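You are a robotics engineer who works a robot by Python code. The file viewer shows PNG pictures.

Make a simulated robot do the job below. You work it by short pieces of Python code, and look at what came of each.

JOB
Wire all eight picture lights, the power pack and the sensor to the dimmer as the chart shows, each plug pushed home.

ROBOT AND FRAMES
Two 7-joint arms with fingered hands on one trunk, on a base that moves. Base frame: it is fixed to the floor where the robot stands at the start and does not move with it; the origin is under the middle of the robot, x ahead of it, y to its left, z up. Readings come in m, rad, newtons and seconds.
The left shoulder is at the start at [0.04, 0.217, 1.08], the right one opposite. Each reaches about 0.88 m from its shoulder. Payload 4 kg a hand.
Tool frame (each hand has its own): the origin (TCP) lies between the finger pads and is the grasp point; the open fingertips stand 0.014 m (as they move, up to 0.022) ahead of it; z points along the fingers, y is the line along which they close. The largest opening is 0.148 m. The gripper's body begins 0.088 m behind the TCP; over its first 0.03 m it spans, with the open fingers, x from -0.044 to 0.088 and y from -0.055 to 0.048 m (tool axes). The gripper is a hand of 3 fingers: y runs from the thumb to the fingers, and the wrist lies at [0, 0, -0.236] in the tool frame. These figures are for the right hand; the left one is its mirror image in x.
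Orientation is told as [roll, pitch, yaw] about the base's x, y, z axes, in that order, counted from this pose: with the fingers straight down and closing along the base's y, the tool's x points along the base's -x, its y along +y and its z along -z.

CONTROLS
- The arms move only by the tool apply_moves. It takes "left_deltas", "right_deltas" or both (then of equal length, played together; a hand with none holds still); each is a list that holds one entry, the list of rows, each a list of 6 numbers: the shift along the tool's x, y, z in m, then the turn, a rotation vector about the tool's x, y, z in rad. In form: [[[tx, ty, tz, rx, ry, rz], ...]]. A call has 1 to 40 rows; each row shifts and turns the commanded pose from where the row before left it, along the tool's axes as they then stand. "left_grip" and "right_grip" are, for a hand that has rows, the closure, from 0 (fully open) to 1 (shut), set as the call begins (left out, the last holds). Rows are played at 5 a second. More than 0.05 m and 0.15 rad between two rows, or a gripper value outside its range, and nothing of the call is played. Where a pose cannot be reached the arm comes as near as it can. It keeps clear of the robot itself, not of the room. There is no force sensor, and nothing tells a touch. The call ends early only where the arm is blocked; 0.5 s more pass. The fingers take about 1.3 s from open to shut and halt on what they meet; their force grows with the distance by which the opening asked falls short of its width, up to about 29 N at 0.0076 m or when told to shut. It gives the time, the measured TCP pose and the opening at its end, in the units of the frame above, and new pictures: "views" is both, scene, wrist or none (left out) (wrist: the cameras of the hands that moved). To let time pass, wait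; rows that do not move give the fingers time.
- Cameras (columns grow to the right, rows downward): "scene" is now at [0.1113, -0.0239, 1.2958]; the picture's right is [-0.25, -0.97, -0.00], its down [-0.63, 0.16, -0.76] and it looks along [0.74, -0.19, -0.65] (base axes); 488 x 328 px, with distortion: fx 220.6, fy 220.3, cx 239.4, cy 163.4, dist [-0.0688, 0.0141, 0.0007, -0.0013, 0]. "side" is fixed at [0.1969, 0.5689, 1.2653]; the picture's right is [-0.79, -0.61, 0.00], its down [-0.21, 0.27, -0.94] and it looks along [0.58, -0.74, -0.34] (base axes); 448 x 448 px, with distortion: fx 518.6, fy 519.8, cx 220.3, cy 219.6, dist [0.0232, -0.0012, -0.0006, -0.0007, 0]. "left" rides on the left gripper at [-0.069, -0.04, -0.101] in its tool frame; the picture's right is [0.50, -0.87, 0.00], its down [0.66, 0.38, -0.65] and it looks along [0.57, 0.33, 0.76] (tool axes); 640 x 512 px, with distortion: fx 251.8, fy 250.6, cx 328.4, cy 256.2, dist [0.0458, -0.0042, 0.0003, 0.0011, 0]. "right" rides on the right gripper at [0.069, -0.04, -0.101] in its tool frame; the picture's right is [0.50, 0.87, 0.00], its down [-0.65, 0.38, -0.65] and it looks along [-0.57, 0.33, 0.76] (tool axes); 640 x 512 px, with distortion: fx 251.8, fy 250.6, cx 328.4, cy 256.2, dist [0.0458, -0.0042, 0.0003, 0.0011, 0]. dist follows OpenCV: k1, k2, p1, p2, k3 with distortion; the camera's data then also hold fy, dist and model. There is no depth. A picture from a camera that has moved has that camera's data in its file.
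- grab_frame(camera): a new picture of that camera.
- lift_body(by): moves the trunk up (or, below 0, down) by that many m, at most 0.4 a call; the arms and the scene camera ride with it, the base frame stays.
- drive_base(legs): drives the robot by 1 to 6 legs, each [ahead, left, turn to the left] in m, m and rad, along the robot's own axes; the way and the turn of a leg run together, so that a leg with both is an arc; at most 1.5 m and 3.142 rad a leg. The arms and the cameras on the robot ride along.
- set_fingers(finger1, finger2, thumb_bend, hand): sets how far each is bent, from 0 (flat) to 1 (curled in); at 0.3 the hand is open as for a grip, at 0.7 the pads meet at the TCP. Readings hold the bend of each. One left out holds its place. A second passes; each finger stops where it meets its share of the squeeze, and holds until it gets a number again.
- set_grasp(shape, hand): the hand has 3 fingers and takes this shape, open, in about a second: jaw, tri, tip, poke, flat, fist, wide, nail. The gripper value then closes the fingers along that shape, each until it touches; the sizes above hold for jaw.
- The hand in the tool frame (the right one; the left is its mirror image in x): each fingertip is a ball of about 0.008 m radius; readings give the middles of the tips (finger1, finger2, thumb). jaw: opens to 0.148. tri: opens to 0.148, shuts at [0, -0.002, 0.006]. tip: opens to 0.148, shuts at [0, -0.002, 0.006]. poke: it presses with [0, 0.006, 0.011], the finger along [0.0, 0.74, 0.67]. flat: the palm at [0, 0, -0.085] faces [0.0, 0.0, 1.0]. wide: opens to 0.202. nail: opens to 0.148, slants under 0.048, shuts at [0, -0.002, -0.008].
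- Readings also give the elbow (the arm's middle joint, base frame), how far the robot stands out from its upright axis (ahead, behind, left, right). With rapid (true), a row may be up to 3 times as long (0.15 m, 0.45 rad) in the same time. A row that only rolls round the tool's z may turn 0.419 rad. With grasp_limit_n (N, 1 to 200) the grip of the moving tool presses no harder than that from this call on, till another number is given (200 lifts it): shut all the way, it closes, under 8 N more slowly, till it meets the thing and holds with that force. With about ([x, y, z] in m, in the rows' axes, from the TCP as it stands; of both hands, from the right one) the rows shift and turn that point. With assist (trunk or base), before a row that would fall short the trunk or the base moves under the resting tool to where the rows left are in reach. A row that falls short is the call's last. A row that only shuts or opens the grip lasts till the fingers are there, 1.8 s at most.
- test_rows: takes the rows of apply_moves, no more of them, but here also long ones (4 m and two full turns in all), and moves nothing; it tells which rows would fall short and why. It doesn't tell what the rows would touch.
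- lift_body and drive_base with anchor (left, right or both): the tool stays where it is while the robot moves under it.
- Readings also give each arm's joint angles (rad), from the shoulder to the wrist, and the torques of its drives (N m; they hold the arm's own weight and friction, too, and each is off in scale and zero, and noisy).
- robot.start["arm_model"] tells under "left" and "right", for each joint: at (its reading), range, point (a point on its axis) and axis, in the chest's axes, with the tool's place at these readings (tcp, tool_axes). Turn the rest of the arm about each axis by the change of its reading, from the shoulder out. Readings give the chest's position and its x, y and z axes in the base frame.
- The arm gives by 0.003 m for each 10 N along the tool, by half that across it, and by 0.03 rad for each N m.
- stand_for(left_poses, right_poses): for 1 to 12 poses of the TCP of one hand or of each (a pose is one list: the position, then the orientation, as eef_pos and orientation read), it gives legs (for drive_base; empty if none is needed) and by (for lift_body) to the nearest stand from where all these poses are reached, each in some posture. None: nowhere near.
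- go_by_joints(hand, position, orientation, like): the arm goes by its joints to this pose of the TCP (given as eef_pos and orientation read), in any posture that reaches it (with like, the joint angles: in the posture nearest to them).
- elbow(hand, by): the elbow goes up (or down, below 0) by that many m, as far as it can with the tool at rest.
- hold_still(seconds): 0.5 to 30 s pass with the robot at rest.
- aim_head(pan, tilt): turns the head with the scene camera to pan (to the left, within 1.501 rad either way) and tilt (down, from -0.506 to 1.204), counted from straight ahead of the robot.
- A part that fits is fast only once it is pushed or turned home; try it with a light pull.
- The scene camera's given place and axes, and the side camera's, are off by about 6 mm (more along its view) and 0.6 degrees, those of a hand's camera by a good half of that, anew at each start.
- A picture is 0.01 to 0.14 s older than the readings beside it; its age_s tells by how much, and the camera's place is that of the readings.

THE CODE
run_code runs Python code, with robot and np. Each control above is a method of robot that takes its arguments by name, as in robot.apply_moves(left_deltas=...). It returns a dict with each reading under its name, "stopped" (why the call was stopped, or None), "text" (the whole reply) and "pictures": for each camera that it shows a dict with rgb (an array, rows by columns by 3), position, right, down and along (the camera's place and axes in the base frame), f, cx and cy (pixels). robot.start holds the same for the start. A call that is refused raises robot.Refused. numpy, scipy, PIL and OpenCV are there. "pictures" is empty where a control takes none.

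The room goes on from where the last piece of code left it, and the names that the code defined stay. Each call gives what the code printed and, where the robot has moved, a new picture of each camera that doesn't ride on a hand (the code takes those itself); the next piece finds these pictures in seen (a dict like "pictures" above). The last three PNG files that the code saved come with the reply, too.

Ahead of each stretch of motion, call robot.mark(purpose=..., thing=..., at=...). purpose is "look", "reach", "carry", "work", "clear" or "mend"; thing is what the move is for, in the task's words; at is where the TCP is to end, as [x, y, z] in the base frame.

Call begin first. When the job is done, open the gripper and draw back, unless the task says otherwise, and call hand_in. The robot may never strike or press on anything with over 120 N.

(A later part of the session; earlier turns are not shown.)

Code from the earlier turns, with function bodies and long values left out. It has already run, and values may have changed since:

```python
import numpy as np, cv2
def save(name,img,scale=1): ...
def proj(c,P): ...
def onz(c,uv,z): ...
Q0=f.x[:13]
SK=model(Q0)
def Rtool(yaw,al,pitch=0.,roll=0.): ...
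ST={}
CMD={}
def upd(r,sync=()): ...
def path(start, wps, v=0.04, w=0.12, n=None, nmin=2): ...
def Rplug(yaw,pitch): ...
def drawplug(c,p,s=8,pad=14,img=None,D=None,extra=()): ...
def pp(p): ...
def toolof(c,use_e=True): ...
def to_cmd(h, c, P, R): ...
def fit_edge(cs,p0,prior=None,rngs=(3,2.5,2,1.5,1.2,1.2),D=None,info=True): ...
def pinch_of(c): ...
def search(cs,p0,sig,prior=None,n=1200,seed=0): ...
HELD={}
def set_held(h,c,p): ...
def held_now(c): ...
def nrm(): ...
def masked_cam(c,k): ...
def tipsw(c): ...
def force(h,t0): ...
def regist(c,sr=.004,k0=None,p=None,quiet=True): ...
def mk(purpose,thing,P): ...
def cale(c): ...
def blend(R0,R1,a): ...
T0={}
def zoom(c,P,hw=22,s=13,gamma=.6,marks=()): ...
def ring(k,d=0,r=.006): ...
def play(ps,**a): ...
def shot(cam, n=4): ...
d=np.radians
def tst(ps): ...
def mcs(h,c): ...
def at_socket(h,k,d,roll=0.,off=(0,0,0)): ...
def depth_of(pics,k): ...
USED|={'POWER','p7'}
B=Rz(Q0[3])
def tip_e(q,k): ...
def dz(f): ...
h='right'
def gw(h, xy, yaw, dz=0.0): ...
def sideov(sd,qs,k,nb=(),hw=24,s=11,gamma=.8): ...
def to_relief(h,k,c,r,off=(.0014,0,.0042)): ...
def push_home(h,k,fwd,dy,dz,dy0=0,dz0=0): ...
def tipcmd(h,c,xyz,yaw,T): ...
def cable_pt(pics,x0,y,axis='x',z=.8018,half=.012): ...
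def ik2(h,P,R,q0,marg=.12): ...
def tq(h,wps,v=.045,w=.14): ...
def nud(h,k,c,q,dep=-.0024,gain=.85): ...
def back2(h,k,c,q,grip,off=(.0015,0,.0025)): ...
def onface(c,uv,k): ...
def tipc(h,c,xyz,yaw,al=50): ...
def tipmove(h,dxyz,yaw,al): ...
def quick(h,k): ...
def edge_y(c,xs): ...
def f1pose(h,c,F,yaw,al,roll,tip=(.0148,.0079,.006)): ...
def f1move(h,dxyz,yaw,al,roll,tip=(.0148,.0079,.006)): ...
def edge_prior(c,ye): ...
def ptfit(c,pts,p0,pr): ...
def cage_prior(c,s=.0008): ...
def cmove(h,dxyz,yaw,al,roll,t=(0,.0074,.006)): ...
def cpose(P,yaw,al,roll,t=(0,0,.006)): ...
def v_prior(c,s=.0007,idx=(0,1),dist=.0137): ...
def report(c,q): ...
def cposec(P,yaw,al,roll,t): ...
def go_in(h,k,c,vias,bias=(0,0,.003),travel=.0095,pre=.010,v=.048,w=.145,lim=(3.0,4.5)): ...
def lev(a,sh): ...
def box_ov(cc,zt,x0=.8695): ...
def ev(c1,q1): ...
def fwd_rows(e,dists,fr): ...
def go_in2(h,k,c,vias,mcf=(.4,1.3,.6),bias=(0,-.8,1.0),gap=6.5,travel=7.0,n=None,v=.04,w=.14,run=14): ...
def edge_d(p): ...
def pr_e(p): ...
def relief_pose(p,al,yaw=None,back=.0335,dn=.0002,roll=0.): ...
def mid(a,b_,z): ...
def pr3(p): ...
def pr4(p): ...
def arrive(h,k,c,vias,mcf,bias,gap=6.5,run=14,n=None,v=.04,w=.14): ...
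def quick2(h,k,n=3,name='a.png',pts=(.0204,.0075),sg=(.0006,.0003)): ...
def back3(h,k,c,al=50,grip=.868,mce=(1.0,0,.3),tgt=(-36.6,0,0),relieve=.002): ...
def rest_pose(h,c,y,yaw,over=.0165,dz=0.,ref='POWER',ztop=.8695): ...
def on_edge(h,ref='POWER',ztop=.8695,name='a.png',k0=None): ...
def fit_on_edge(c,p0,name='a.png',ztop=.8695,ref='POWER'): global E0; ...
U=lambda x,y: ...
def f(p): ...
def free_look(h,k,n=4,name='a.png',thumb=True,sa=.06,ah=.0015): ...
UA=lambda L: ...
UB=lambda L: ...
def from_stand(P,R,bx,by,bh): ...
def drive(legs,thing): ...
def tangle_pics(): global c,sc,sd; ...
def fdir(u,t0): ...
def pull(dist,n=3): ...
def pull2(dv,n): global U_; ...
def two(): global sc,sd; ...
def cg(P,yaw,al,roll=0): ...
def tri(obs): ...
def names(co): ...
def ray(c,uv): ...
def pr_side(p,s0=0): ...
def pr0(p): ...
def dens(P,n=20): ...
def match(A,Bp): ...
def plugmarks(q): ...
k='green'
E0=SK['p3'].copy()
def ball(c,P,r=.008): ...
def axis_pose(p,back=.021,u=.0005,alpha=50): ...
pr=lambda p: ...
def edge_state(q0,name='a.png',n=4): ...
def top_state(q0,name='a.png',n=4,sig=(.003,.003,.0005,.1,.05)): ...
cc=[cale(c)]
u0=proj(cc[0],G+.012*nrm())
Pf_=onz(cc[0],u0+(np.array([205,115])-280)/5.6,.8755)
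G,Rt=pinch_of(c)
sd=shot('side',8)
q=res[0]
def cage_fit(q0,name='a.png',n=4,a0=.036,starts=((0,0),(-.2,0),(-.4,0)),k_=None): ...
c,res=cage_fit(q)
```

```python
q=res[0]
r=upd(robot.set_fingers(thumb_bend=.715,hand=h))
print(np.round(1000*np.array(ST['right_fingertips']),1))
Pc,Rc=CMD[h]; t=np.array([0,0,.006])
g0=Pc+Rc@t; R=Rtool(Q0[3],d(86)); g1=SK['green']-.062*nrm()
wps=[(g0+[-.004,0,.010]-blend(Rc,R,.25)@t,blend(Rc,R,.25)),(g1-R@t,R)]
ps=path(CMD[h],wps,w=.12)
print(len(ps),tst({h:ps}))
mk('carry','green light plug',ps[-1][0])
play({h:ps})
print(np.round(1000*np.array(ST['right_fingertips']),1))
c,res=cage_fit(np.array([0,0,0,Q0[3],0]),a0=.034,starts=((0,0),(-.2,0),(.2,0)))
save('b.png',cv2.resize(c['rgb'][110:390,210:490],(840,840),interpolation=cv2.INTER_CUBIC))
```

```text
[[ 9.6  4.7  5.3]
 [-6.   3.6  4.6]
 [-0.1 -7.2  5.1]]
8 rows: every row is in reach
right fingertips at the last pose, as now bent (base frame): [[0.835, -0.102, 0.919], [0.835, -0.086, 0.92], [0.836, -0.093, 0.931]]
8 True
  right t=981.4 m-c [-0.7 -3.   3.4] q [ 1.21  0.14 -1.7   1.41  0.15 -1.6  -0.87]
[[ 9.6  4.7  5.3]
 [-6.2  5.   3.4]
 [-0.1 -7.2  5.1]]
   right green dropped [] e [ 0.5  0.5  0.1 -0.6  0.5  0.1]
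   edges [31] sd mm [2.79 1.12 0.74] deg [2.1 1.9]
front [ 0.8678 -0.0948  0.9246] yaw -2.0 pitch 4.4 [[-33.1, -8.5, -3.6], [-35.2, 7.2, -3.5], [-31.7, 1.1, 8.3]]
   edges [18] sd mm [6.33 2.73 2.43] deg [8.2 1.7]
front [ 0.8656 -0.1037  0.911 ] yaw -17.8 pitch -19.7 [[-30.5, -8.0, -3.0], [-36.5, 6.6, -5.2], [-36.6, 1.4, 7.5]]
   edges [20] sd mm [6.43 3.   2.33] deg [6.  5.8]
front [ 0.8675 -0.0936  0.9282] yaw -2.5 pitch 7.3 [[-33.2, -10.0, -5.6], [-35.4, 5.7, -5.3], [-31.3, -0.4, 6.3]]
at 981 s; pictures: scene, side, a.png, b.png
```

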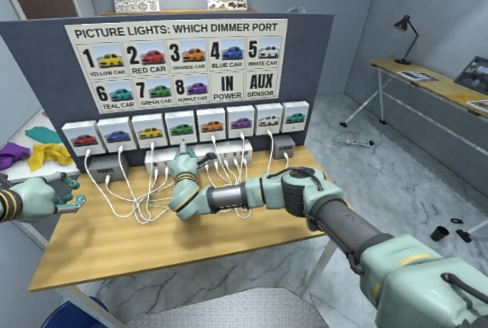

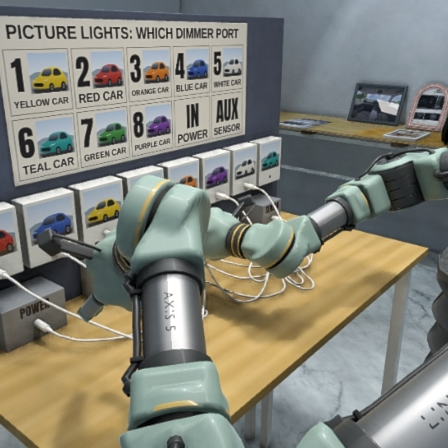

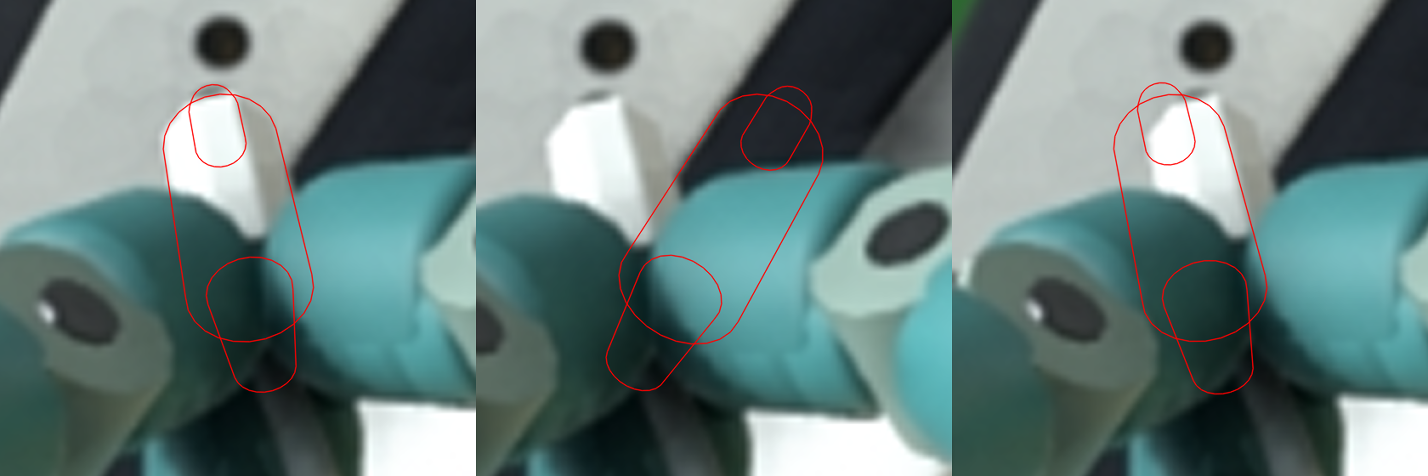

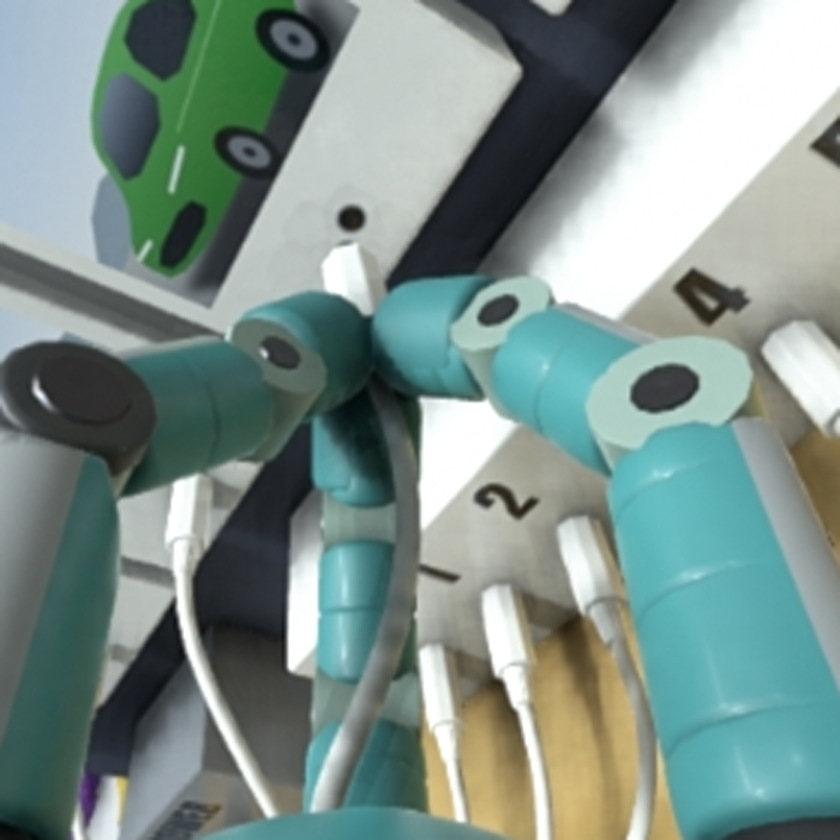

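```python
def cage_look(k,q0=None,name='a.png',n=6,a0=.0335,sa=.0015,hold=None):
    c=shot(h,n); pe=held_now(c) if q0 is None else q0
    regist(c,k0=k,p=pe)
    pe=held_now(c) if q0 is None else q0
    cc=[masked_cam(c,k)]
    Pt,Rt=toolof(c); G=Pt+Rt@np.array([.0008,.0005,.005])
    def prg(p):
        X=Rplug(p[3],p[4])[:,0]; dd=p[:3]-G; a=dd@X; e=dd-a*X
        return np.r_[e/.0008,(a-a0)/sa]
    x=search(cc,pe,(.0012,.001,.001,.03,.03),prg,n=500); x=fit_edge(cc,x,prg,rngs=(1.5,1.2,1.2))
    set_held(h,c,x)
    print(pp(x),np.round((tipsw(c)-x[:3])@Rplug(x[3],x[4])*1000,1).tolist(),'tip',np.round(tip_e(x,k)*1000,1),'rigid',np.round(tip_e(pe,k)*1000,1),'m-c',np.round(mcs(h,c)@B*1000,1),'in hand',np.round(HELD[h][0]*1000,1),np.round(HELD[h][1],3))
    save(name,np.hstack([drawplug(cc[0],x,pad=18,extra=[SK[k]]),cv2.resize(zoom(c,x[:3]-.004*nrm(),hw=28,s=10,marks=[ring(k,0,.0036)]),(560,560))]))
    return c,x
c,q=cage_look(k,res[0],n=10)
cl=regist(shot('left',6)); print(proj(cl,q[:3]))
save('b.png',np.hstack([zoom(cl,q[:3]-.01*nrm(),hw=28,s=10),cv2.resize(drawplug(cale(cl),q,pad=14),(560,560))]))
```

```text
right green dropped [] e [ 0.5  0.5  0.1 -0.6  0.6  0.2]
   edges [24] sd mm [1.44 0.6  0.41] deg [1.5 1.4]
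front [ 0.8693 -0.0935  0.9237] yaw 0.5 pitch 1.2 [[-34.7, -8.4, -4.5], [-36.1, 7.4, -4.6], [-33.5, 1.2, 7.4]] tip [-19.7  -0.9   2.6] rigid [-21.1  -2.7   4.1] m-c [-0.1 -1.5  2.6] in hand [ 0.1 -2.8 39.2] [-0.031 -0.087  0.996]
   left green,teal dropped [] e [ 0.6  0.6 -0.1 -0.7  1.3  0.9]
[499.8066 198.0156]
at 981 s; pictures: a.png, b.png
```

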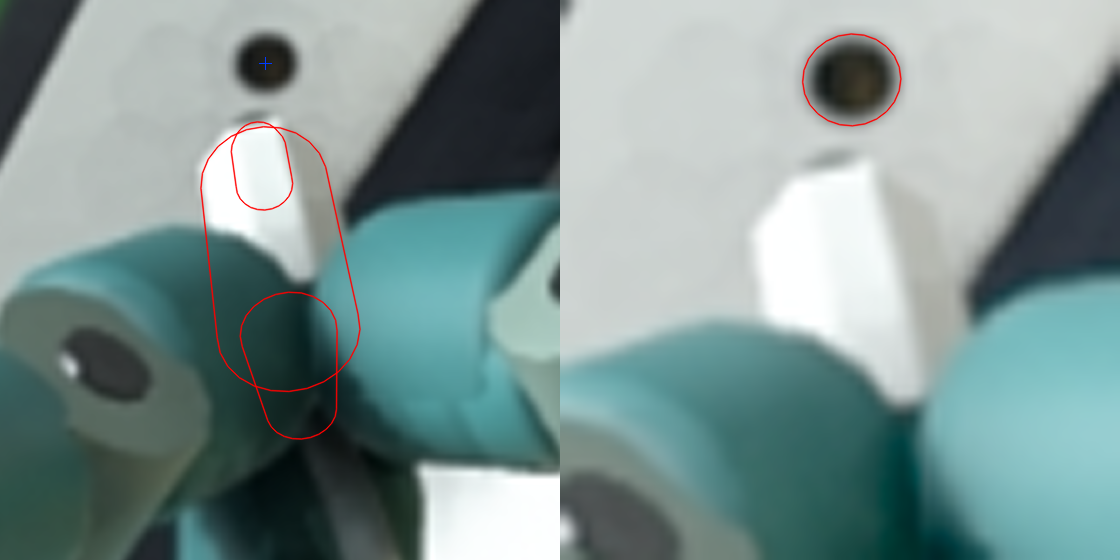

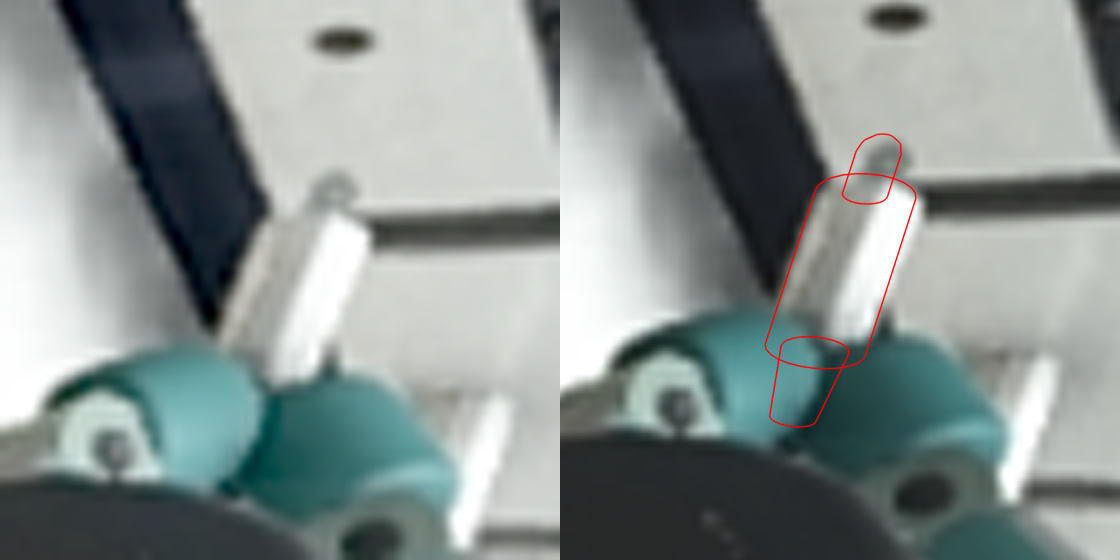

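```python
def cage_stereo(k,q0=None,name='a.png',n=6,left=True):
    c=shot(h,n); pe=held_now(c) if q0 is None else q0
    regist(c,k0=k,p=pe)
    pe=held_now(c) if q0 is None else q0
    cc=[masked_cam(c,k)]
    if left:
        cl=shot('left',n); cl['e']=CL_E.copy() if isinstance(CL_E,np.ndarray) else CL_E
        cc.append(cale(cl))
    Pt,Rt=toolof(c); G=Pt+Rt@np.array([.0008,.0005,.005])
    def prg(p):
        X=Rplug(p[3],p[4])[:,0]; dd=p[:3]-G; a=dd@X; e=dd-a*X
        return np.r_[e/.0012,(a-.033)/.003]
    x=search(cc,pe,(.0012,.001,.001,.03,.03),prg,n=600); x=fit_edge(cc,x,prg,rngs=(1.5,1.2,1.2))
    set_held(h,c,x)
    print(pp(x),np.round((tipsw(c)-x[:3])@Rplug(x[3],x[4])*1000,1).tolist(),'tip',np.round(tip_e(x,k)*1000,1),'rigid',np.round(tip_e(pe,k)*1000,1),'m-c',np.round(mcs(h,c)@B*1000,1),'in hand',np.round(HELD[h][0]*1000,1),np.round(HELD[h][1],3))
    save(name,np.hstack([drawplug(z,x,pad=18,extra=[SK[k]]) for z in cc]))
    return c,x
print([kk for kk in cl.keys()]); dz('cale')
```

```text
['position', 'right', 'down', 'along', 'f', 'cx', 'cy', 'fy', 'dist', 'model', 'age_s', 'rgb', 'tcp', 'tips', 'cam', 't', 'e', 'obs']
cale (c) adjc c CAL c 'cam' BINARY_SUBSCR BINARY_SUBSCR c get|self 'e' 0 CALL + CALL =>cc; 'tips' c CONTAINS_OP to L1 toolof c CALL cc 'tool' =>; bool np abs|self c 'tips' BINARY_SUBSCR None 2 BUILD_SLICE 0 BUILD_TUPLE BINARY_SUBSCR CALL mean|self CALL 0.016 < CALL cc 'own' =>; cc RETURN_VALUE
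at 981 s; pictures: none, as the robot has not moved
```

```python
CL0=cl
def cage_stereo(k,q0=None,name='a.png',n=6,left=True,rereg=True):
    global CL0
    c=shot(h,n); pe=held_now(c) if q0 is None else q0
    regist(c,k0=k,p=pe)
    pe=held_now(c) if q0 is None else q0
    cc=[masked_cam(c,k)]
    if left:
        cl=shot('left',n)
        if rereg: regist(cl,k0=k,p=pe); CL0=cl
        else:
            im=cl['rgb']; cl={kk:v for kk,v in CL0.items()}; cl['rgb']=im
        cc.append(cale(cl))
    Pt,Rt=toolof(c); G=Pt+Rt@np.array([.0008,.0005,.005])
    def prg(p):
        X=Rplug(p[3],p[4])[:,0]; dd=p[:3]-G; a=dd@X; e=dd-a*X
        return np.r_[e/.0012,(a-.033)/.003]
    x=search(cc,pe,(.0012,.001,.001,.03,.03),prg,n=600); x=fit_edge(cc,x,prg,rngs=(1.5,1.2,1.2))
    set_held(h,c,x)
    print(pp(x),np.round((tipsw(c)-x[:3])@Rplug(x[3],x[4])*1000,1).tolist(),'tip',np.round(tip_e(x,k)*1000,1),'rigid',np.round(tip_e(pe,k)*1000,1),'m-c',np.round(mcs(h,c)@B*1000,1),'in hand',np.round(HELD[h][0]*1000,1),np.round(HELD[h][1],3))
    save(name,np.hstack([drawplug(z,x,pad=18,extra=[SK[k]]) for z in cc]))
    return c,x
c,q=cage_stereo(k,res[0],n=8)
```

```text
right green dropped [] e [ 0.5  0.5  0.1 -0.6  0.6  0.2]
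   left green,teal dropped [] e [ 0.6  0.6 -0.1 -0.7  1.3  0.9]
   edges [28, 44] sd mm [0.26 0.18 0.12] deg [1.5 1.1]
front [ 0.8685 -0.0946  0.9244] yaw -2.1 pitch 4.2 [[-33.7, -8.9, -3.5], [-35.8, 6.9, -3.4], [-32.4, 0.7, 8.4]] tip [-20.5  -2.4   3.8] rigid [-21.1  -2.7   4.1] m-c [-0.1 -1.5  2.6] in hand [ 1.1 -3.4 38.3] [ 0.013 -0.138  0.99 ]
at 981 s; pictures: a.png
```

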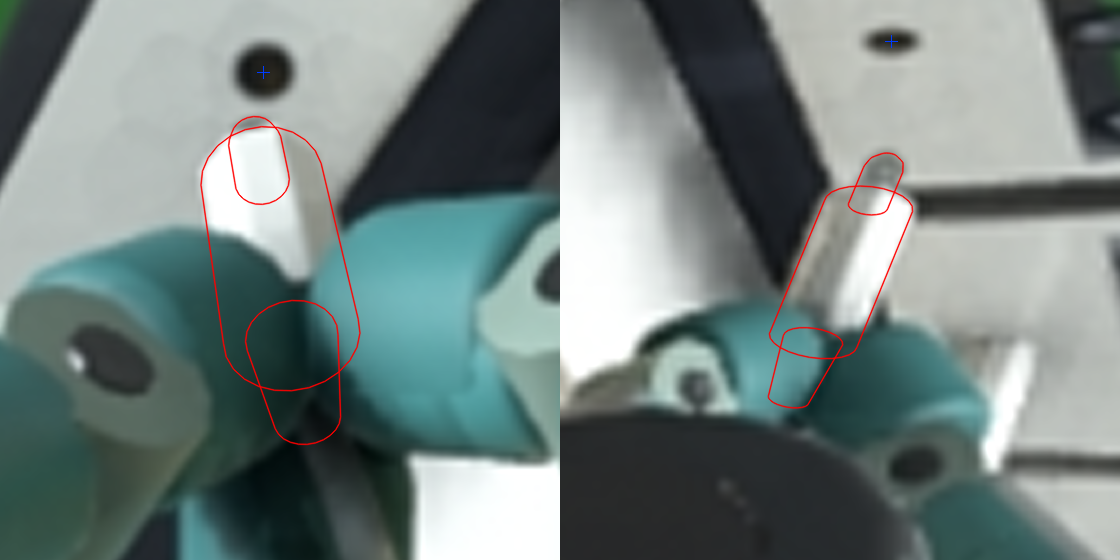

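```python
A=to_cmd(h,c,*at_socket(h,k,.0095+.012)); Z=to_cmd(h,c,*at_socket(h,k,.0095+.006))
Pc,Rc=CMD[h]
ps=[((Pc*.6+A[0]*.4),blend(Rc,A[1],.5)),A,((A[0]+2*Z[0])/3,Z[1]),Z]
print(tst({h:ps}))
mk('carry','green light plug',Z[0])
play({h:ps})
c,q=cage_stereo(k,n=6)
```

```text
4 rows: every row is in reach
right fingertips at the last pose, as now bent (base frame): [[0.85, -0.1, 0.918], [0.849, -0.085, 0.918], [0.851, -0.091, 0.93]]
True
  right t=982.9 m-c [ 0.1 -1.8  1. ] q [ 1.25  0.13 -1.69  1.36  0.23 -1.51 -0.94]
   right green dropped [] e [-0.3 -1.6 -0.3  1.2 -0.3 -0.1]
   left green dropped [] e [ 0.5  0.4 -0.2 -0.8  1.4  1. ]
   edges [21, 40] sd mm [0.34 0.21 0.14] deg [1.9 1.2]
front [ 0.8841 -0.0923  0.9203] yaw -1.6 pitch -1.2 [[-33.8, -9.1, -3.7], [-36.0, 6.7, -3.9], [-32.7, 0.7, 8.1]] tip [-4.9  0.3 -1.2] rigid [-5.1  0.1 -0.7] m-c [-0.7  0.1  0.3] in hand [ 0.9 -3.1 38.6] [ 0.012 -0.119  0.993]
at 983 s; pictures: scene, side, a.png
```

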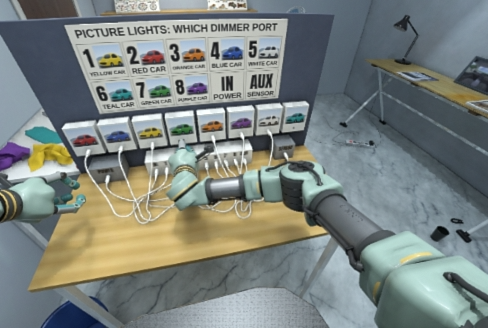

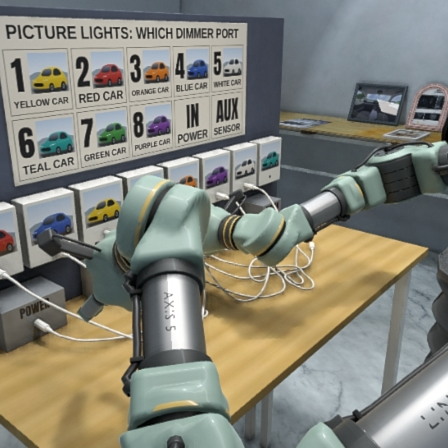

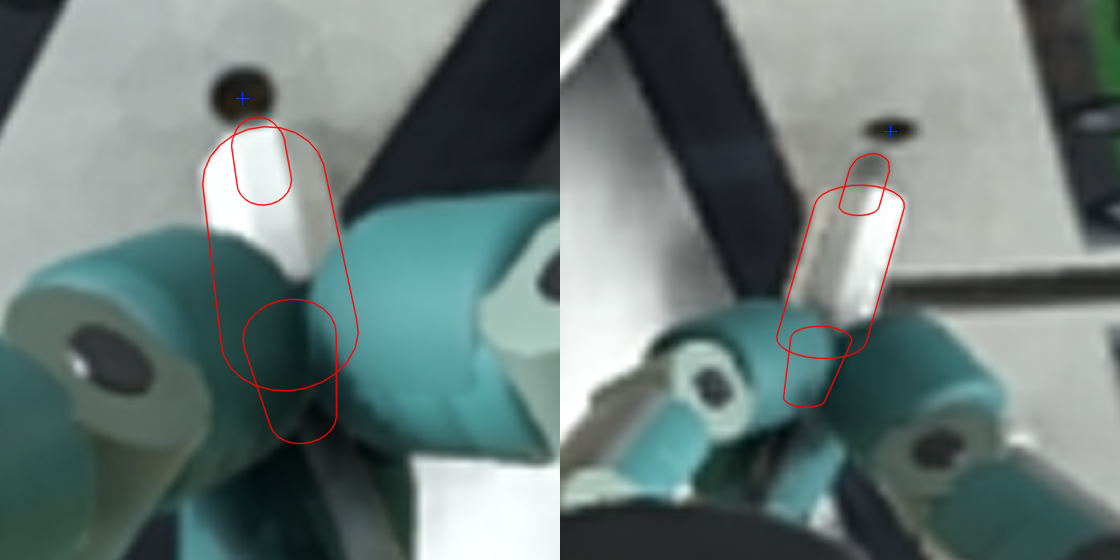

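```python
e=np.array([-4.9,.6,-1.2])*.001
T0[h]=np.array(ST['right_joint torques'])
mk('work','green light plug: insert',SK[k]-.04*nrm())
play({h:fwd_rows(e,[1.2,3,5,7.5,9.7,11],[.6,1,1,1,1,1])})
print('F',force(h,T0[h]))
c,q=cage_stereo(k,n=6,rereg=False)
```

```text
right t=984.4 m-c [-2.2 -2.5  1.5] q [ 1.26  0.13 -1.7   1.32  0.22 -1.47 -0.95]
F 4.2
   right  dropped [] e [0. 0. 0. 0. 0. 0.]
   edges [20, 40] sd mm [0.39 0.24 0.18] deg [1.8 1.3]
front [ 0.8924 -0.0936  0.9211] yaw -1.3 pitch -0.7 [[-33.4, -8.6, -3.4], [-35.5, 7.2, -3.5], [-32.2, 1.1, 8.4]] tip [ 3.4 -0.7 -0.3] rigid [ 3.9 -0.4 -0.3] m-c [-1.8 -1.2  0.9] in hand [ 1.3 -3.  38.1] [ 0.009 -0.128  0.992]
at 984 s; pictures: scene, side, a.png
```

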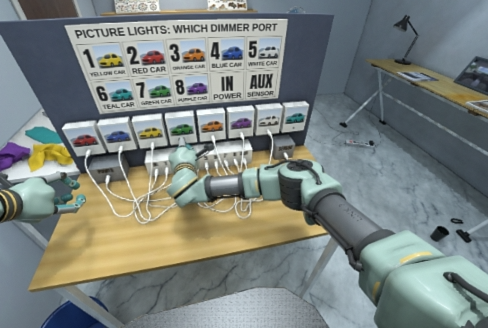

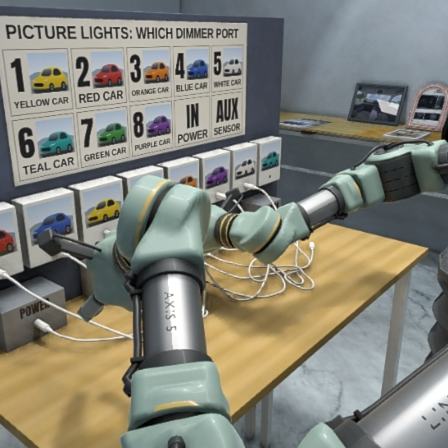

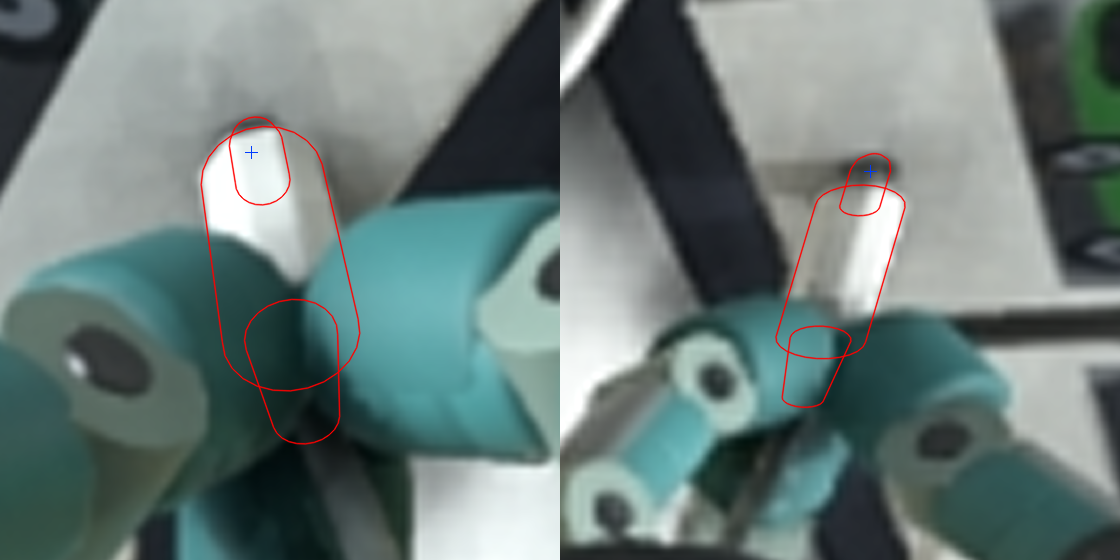

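```python
mk('work','green light plug: push home',SK[k]-.033*nrm())
e=np.array([0,-.6,0])*.001
play({h:fwd_rows(e,[1,2.8,5.2,7.8,10,11.5],[.3,.6,.8,1,1,1])})
print('F',force(h,T0[h]))
q0=np.r_[SK[k]-.002*nrm(),Q0[3],0]
c,q=cage_stereo(k,q0,n=6,rereg=False)
```

```text
right t=986.0 m-c [-6.1  1.9  2.6] q [ 1.26  0.11 -1.7   1.27  0.22 -1.43 -0.96]
F 11.6
   right  dropped [] e [0. 0. 0. 0. 0. 0.]
   edges [12, 24] sd mm [0.71 0.39 0.26] deg [2.4 1.9]
front [ 0.898  -0.091   0.9209] yaw -4.1 pitch -2.5 [[-31.5, -8.8, -3.7], [-32.5, 7.6, -0.6], [-30.8, 0.6, 6.7]] tip [ 8.9  1.5 -0.9] rigid [ 7.5 -0.   0. ] m-c [-6.4  2.3  1.4] in hand [ 2.8 -2.  36.8] [ 0.062 -0.095  0.994]
at 986 s; pictures: scene, side, a.png
```

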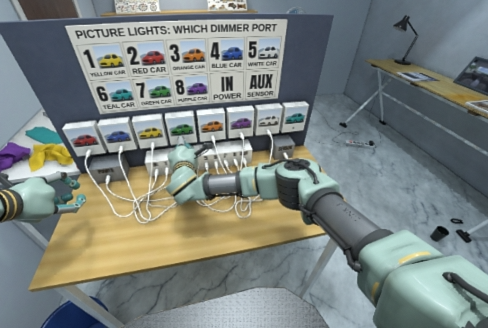

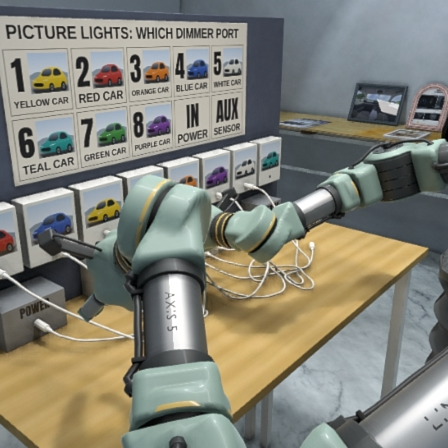

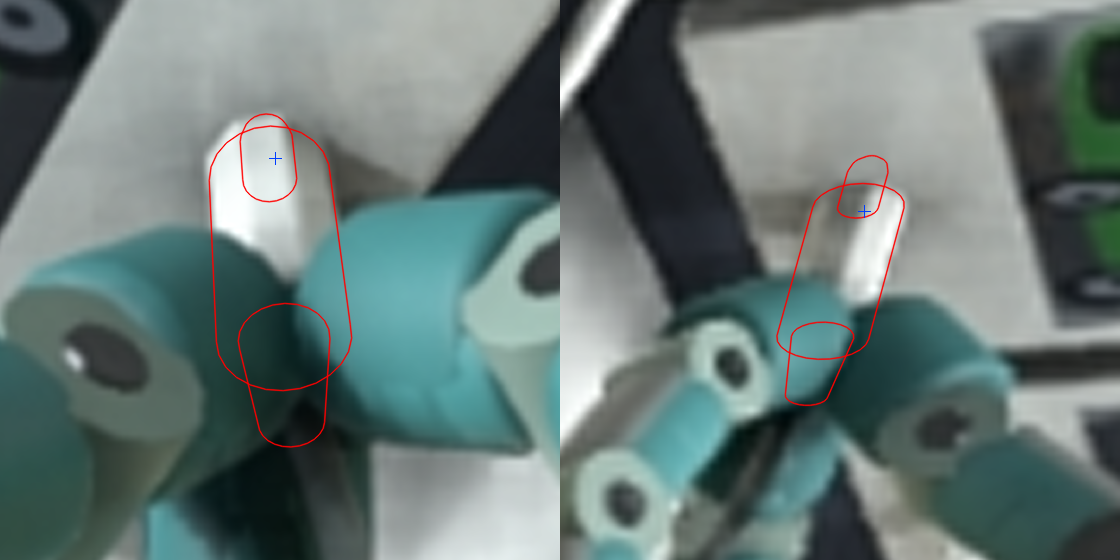

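```python
im0=shot('left',6)
e=np.array([0,2.0,.5])*.001
play({h:fwd_rows(e,[.7,1.7,2.5],[.6,1,1])})
print('F',force(h,T0[h]))
cl=shot('left',8); USED.add(k); regist(cl)
c=regist(shot(h,6))
im=depth_of([cl],k)
print(np.round(mcs(h,c)@B*1000,1))
save('a.png',np.hstack([zoom(im0,SK[k]-.012*nrm(),hw=24,s=11),zoom(cl,SK[k]-.012*nrm(),hw=24,s=11),cv2.resize(im,(528,528))]),.9)
```

```text
right t=987.2 m-c [-6.   2.2  2.8] q [ 1.27  0.11 -1.7   1.26  0.21 -1.41 -0.96]
F 12.9
   left  dropped [] e [0. 0. 0. 0. 0. 0.]
   right  dropped [] e [0. 0. 0. 0. 0. 0.]
   front vs green: depth 0.7 side 0.0 up -0.1 | tip side 0.0 up -0.1 | yaw -0.0 pitch 0.1
[-7.4  2.7  2.2]
at 987 s; pictures: scene, side, a.png
```

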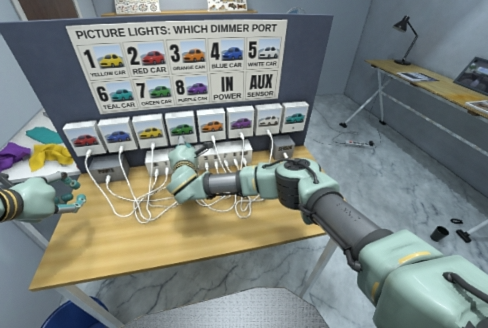

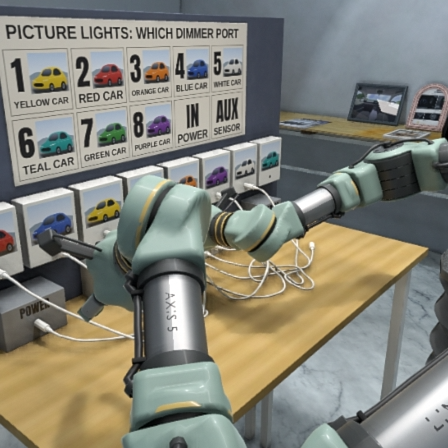

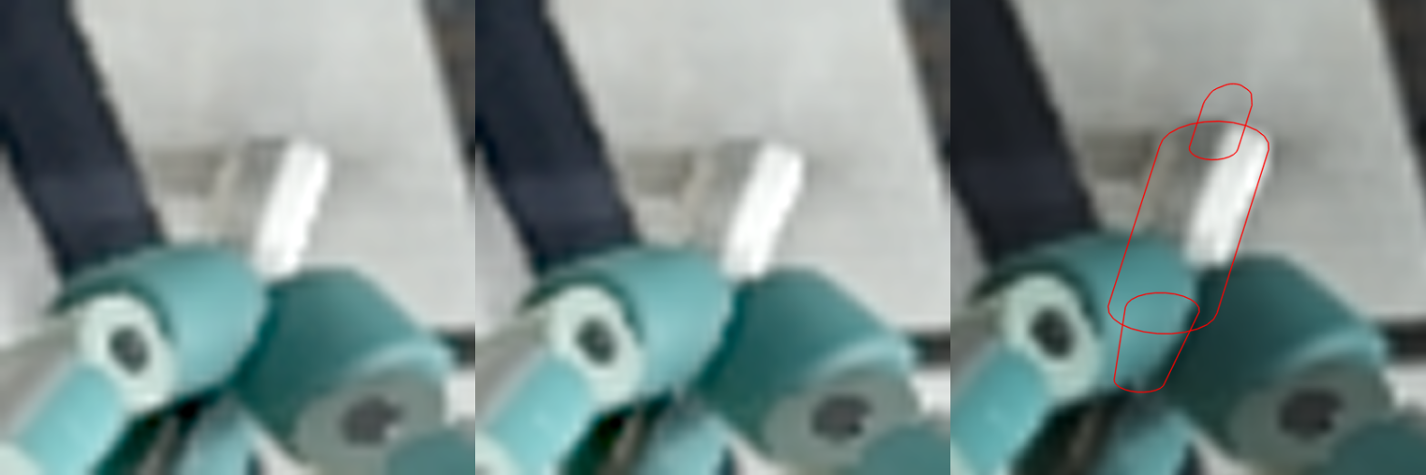

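```python
Pc,Rc=CMD[h]
A=Pc+B@np.array([-.0088,.0018,.0008])
mk('clear','green light plug',A-.09*nrm())
play({h:[((Pc+2*A)/3,Rc),(A,Rc)]})
print('F',force(h,T0[h]))
ps=[(A,Rc)]*2+path((A,Rc),[(A+B@[-.02,-.002,-.001],Rc),(A+B@[-.09,-.012,-.004],Rc)],v=.028)
play({h:ps},right_grip=.6)
c=regist(shot(h,5)); cl=regist(shot('left',5))
save('a.png',np.hstack([c['rgb'],cl['rgb']]),1.1)
save('b.png',np.hstack([depth_of([c],k),depth_of([cl],k)]))
```

```text
right t=988.2 m-c [ 1.  -0.4  2.4] q [ 1.26  0.12 -1.7   1.29  0.22 -1.44 -0.96]
F -0.2
  right t=990.8 m-c [ 0.9 -2.4  1.7] q [ 1.13  0.23 -1.62  1.69  0.25 -1.8  -0.92]
   right  dropped [] e [0. 0. 0. 0. 0. 0.]
   left teal dropped [] e [-0.1  0.1  0.1 -0.5 -0.8  0.4]
   front vs green: depth -4.7 side 0.1 up 0.0 | tip side 0.1 up 0.0 | yaw -0.0 pitch 0.1
   front vs green: depth -1.2 side 0.1 up -0.2 | tip side 0.0 up -0.1 | yaw -0.3 pitch 0.8
at 991 s; pictures: scene, side, a.png, b.png
```

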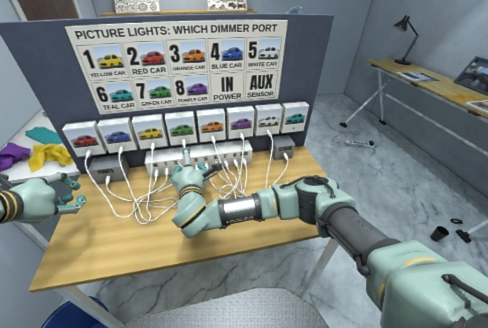

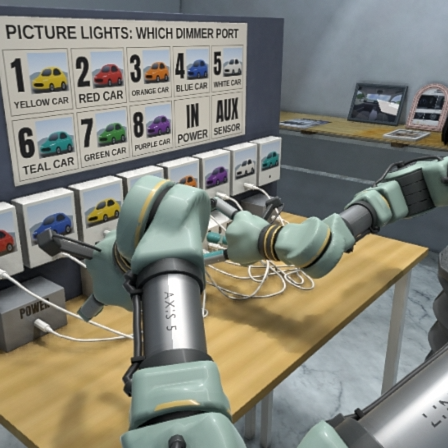

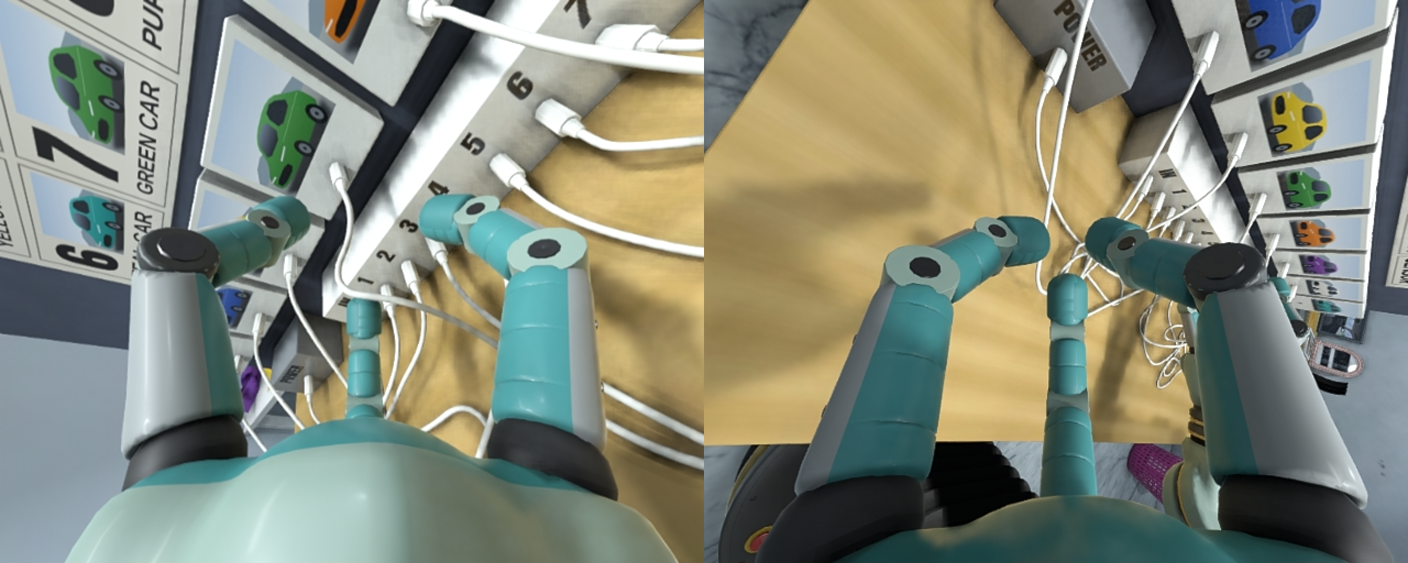

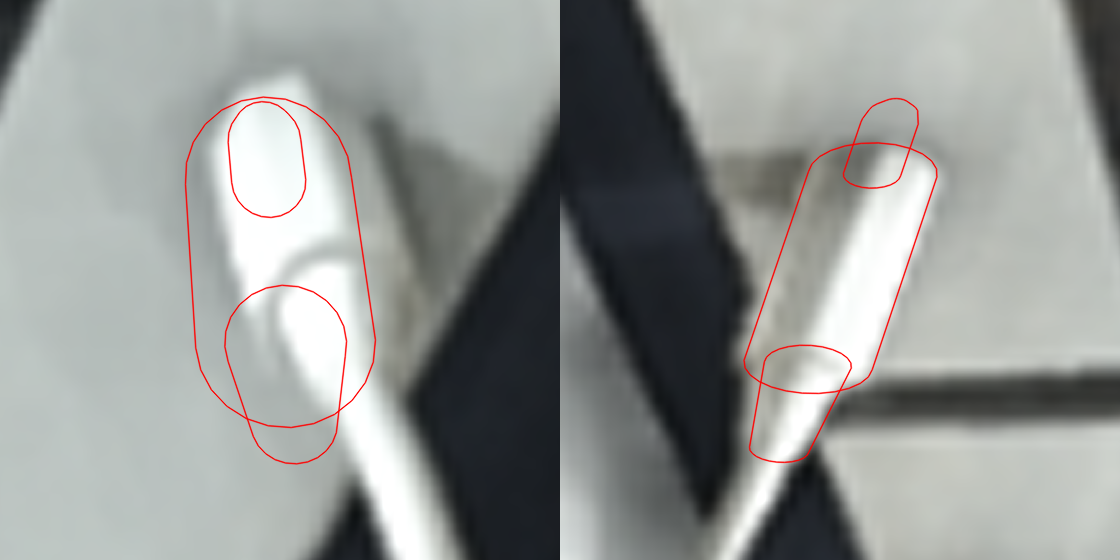

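```python
cl=shot('left',10)
uv=np.round(proj(cale(CL0),SK[k])).astype(int); print(uv)
def cr(im,uv,hw=16,s=16): 
    o=cv2.resize(im[uv[1]-hw:uv[1]+hw+10,uv[0]-hw-4:uv[0]+hw],None,fx=s,fy=s,interpolation=cv2.INTER_CUBIC).copy()
    for y in range(0,o.shape[0],4*s): o[y,::6]=(255,0,0)
    return o
save('a.png',np.hstack([cr(im0['rgb'],uv),cr(cl['rgb'],uv)]))
g=lambda im:cv2.cvtColor(im,cv2.COLOR_RGB2GRAY).astype(np.float32)
print(cv2.phaseCorrelate(g(im0['rgb'])[60:190,480:630],g(cl['rgb'])[60:190,480:630]))
```

```text
[506 177]
((0.8485268267045285, 1.0547744756164548), 0.8934239132728106)
at 991 s; pictures: a.png
```

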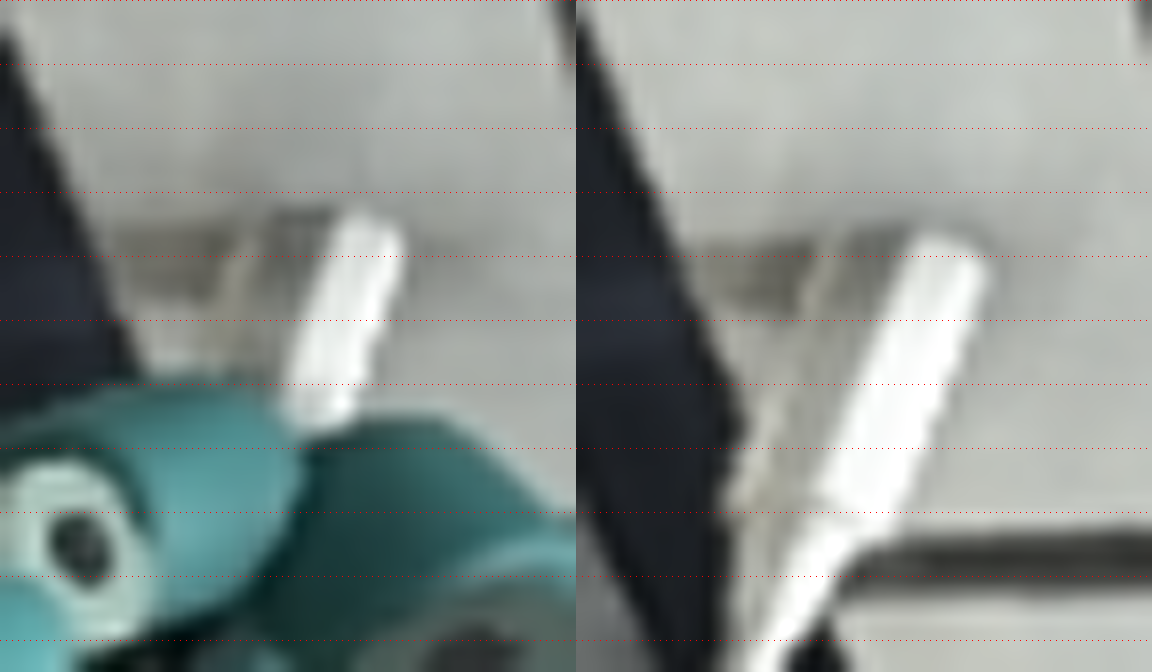

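```python
Pc,Rc=CMD[h]
wps=[(Pc+[-.04,-.01,.03],blend(Rc,Rtool(0,d(30)),.15)),cg((.66,-.22,.99),-15,45,0),cg((.62,-.33,.97),-35,25,0)]
ps=path(CMD[h],wps)
print(len(ps),tst({h:ps}))
mk('reach','teal light cable',ps[-1][0])
play({h:ps},right_grip=.8)
c=regist(shot(h,5)); sd=shot('side',5); sc=shot('scene',5)
save('a.png',c['rgb'],1.7)
save('b.png',cv2.resize(sd['rgb'][170:330,200:360],(960,960),interpolation=cv2.INTER_CUBIC))
```

```text
12 rows: every row is in reach
right fingertips at the last pose, as now bent (base frame): [[0.588, -0.348, 0.962], [0.625, -0.296, 0.962], [0.648, -0.351, 0.986]]
12 True
  right t=994.4 m-c [ 0.6 -3.1 -0.9] q [ 1.57  0.73 -1.44  2.11  2.09 -2.34 -0.36]
   right  dropped [] e [0. 0. 0. 0. 0. 0.]
at 994 s; pictures: scene, side, a.png, b.png
```

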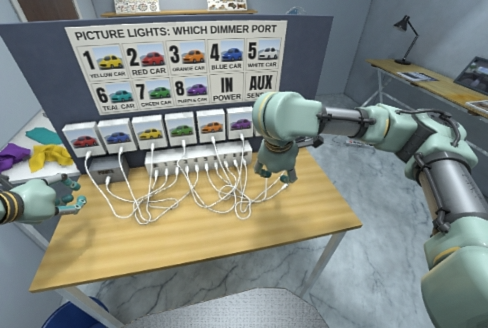

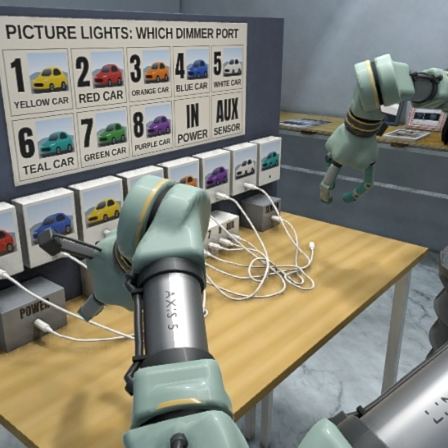

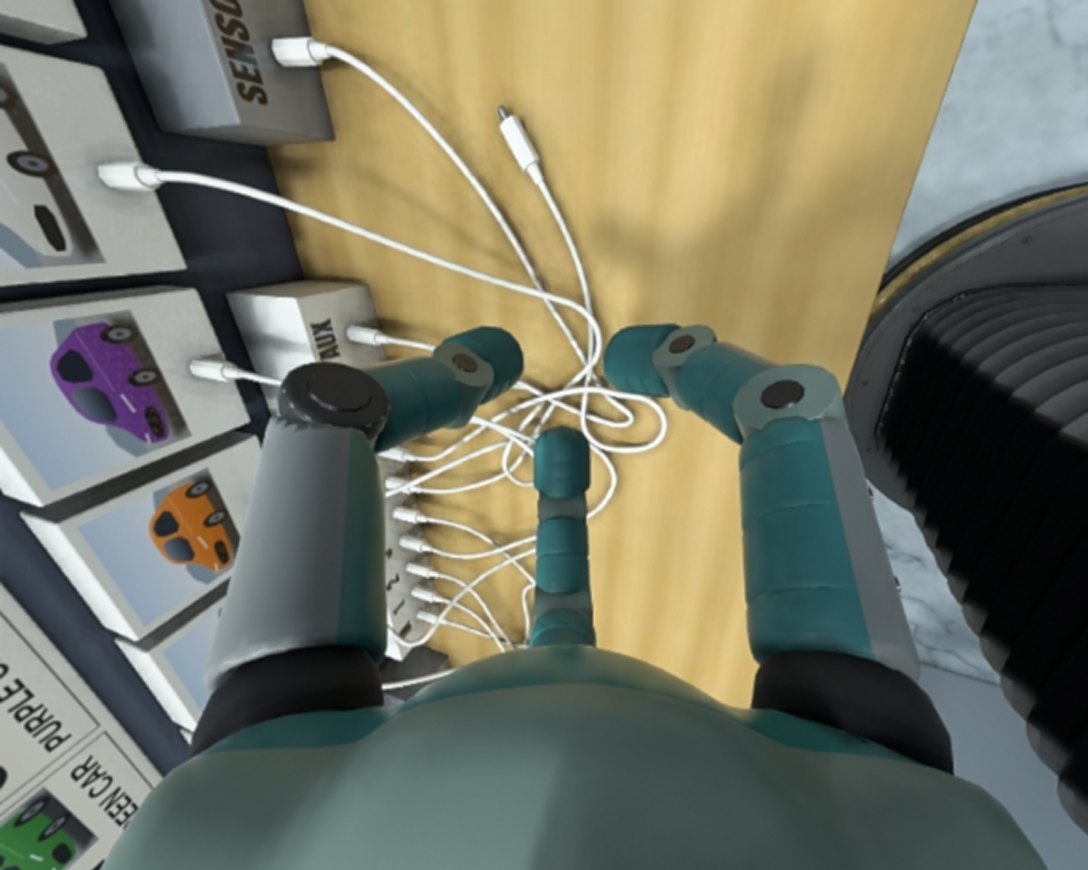

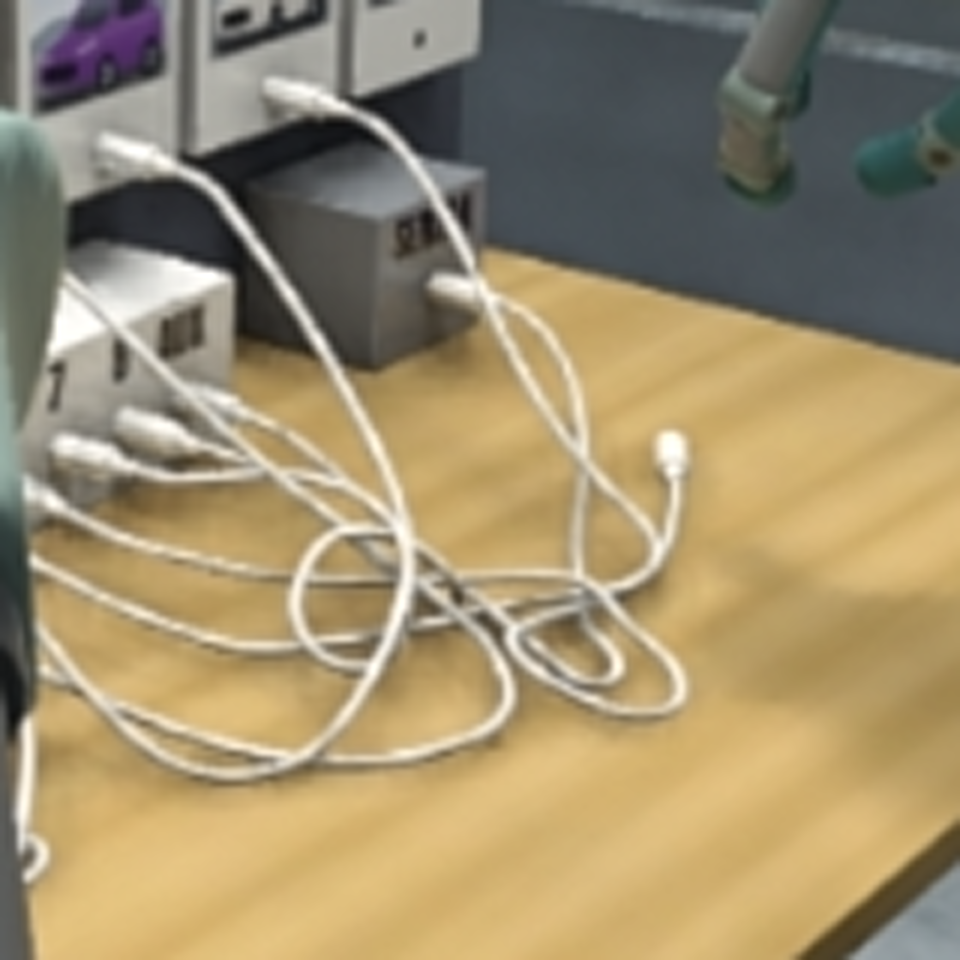

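```python
c=regist(shot(h,12))
save('a.png',cv2.resize(c['rgb'][165:285,290:410],(960,960),interpolation=cv2.INTER_LANCZOS4))
sd=shot('side',14)
save('b.png',cv2.resize(sd['rgb'][250:300,265:325],(1080,900),interpolation=cv2.INTER_LANCZOS4))
```

```text
right  dropped [] e [0. 0. 0. 0. 0. 0.]
at 994 s; pictures: a.png, b.png
```

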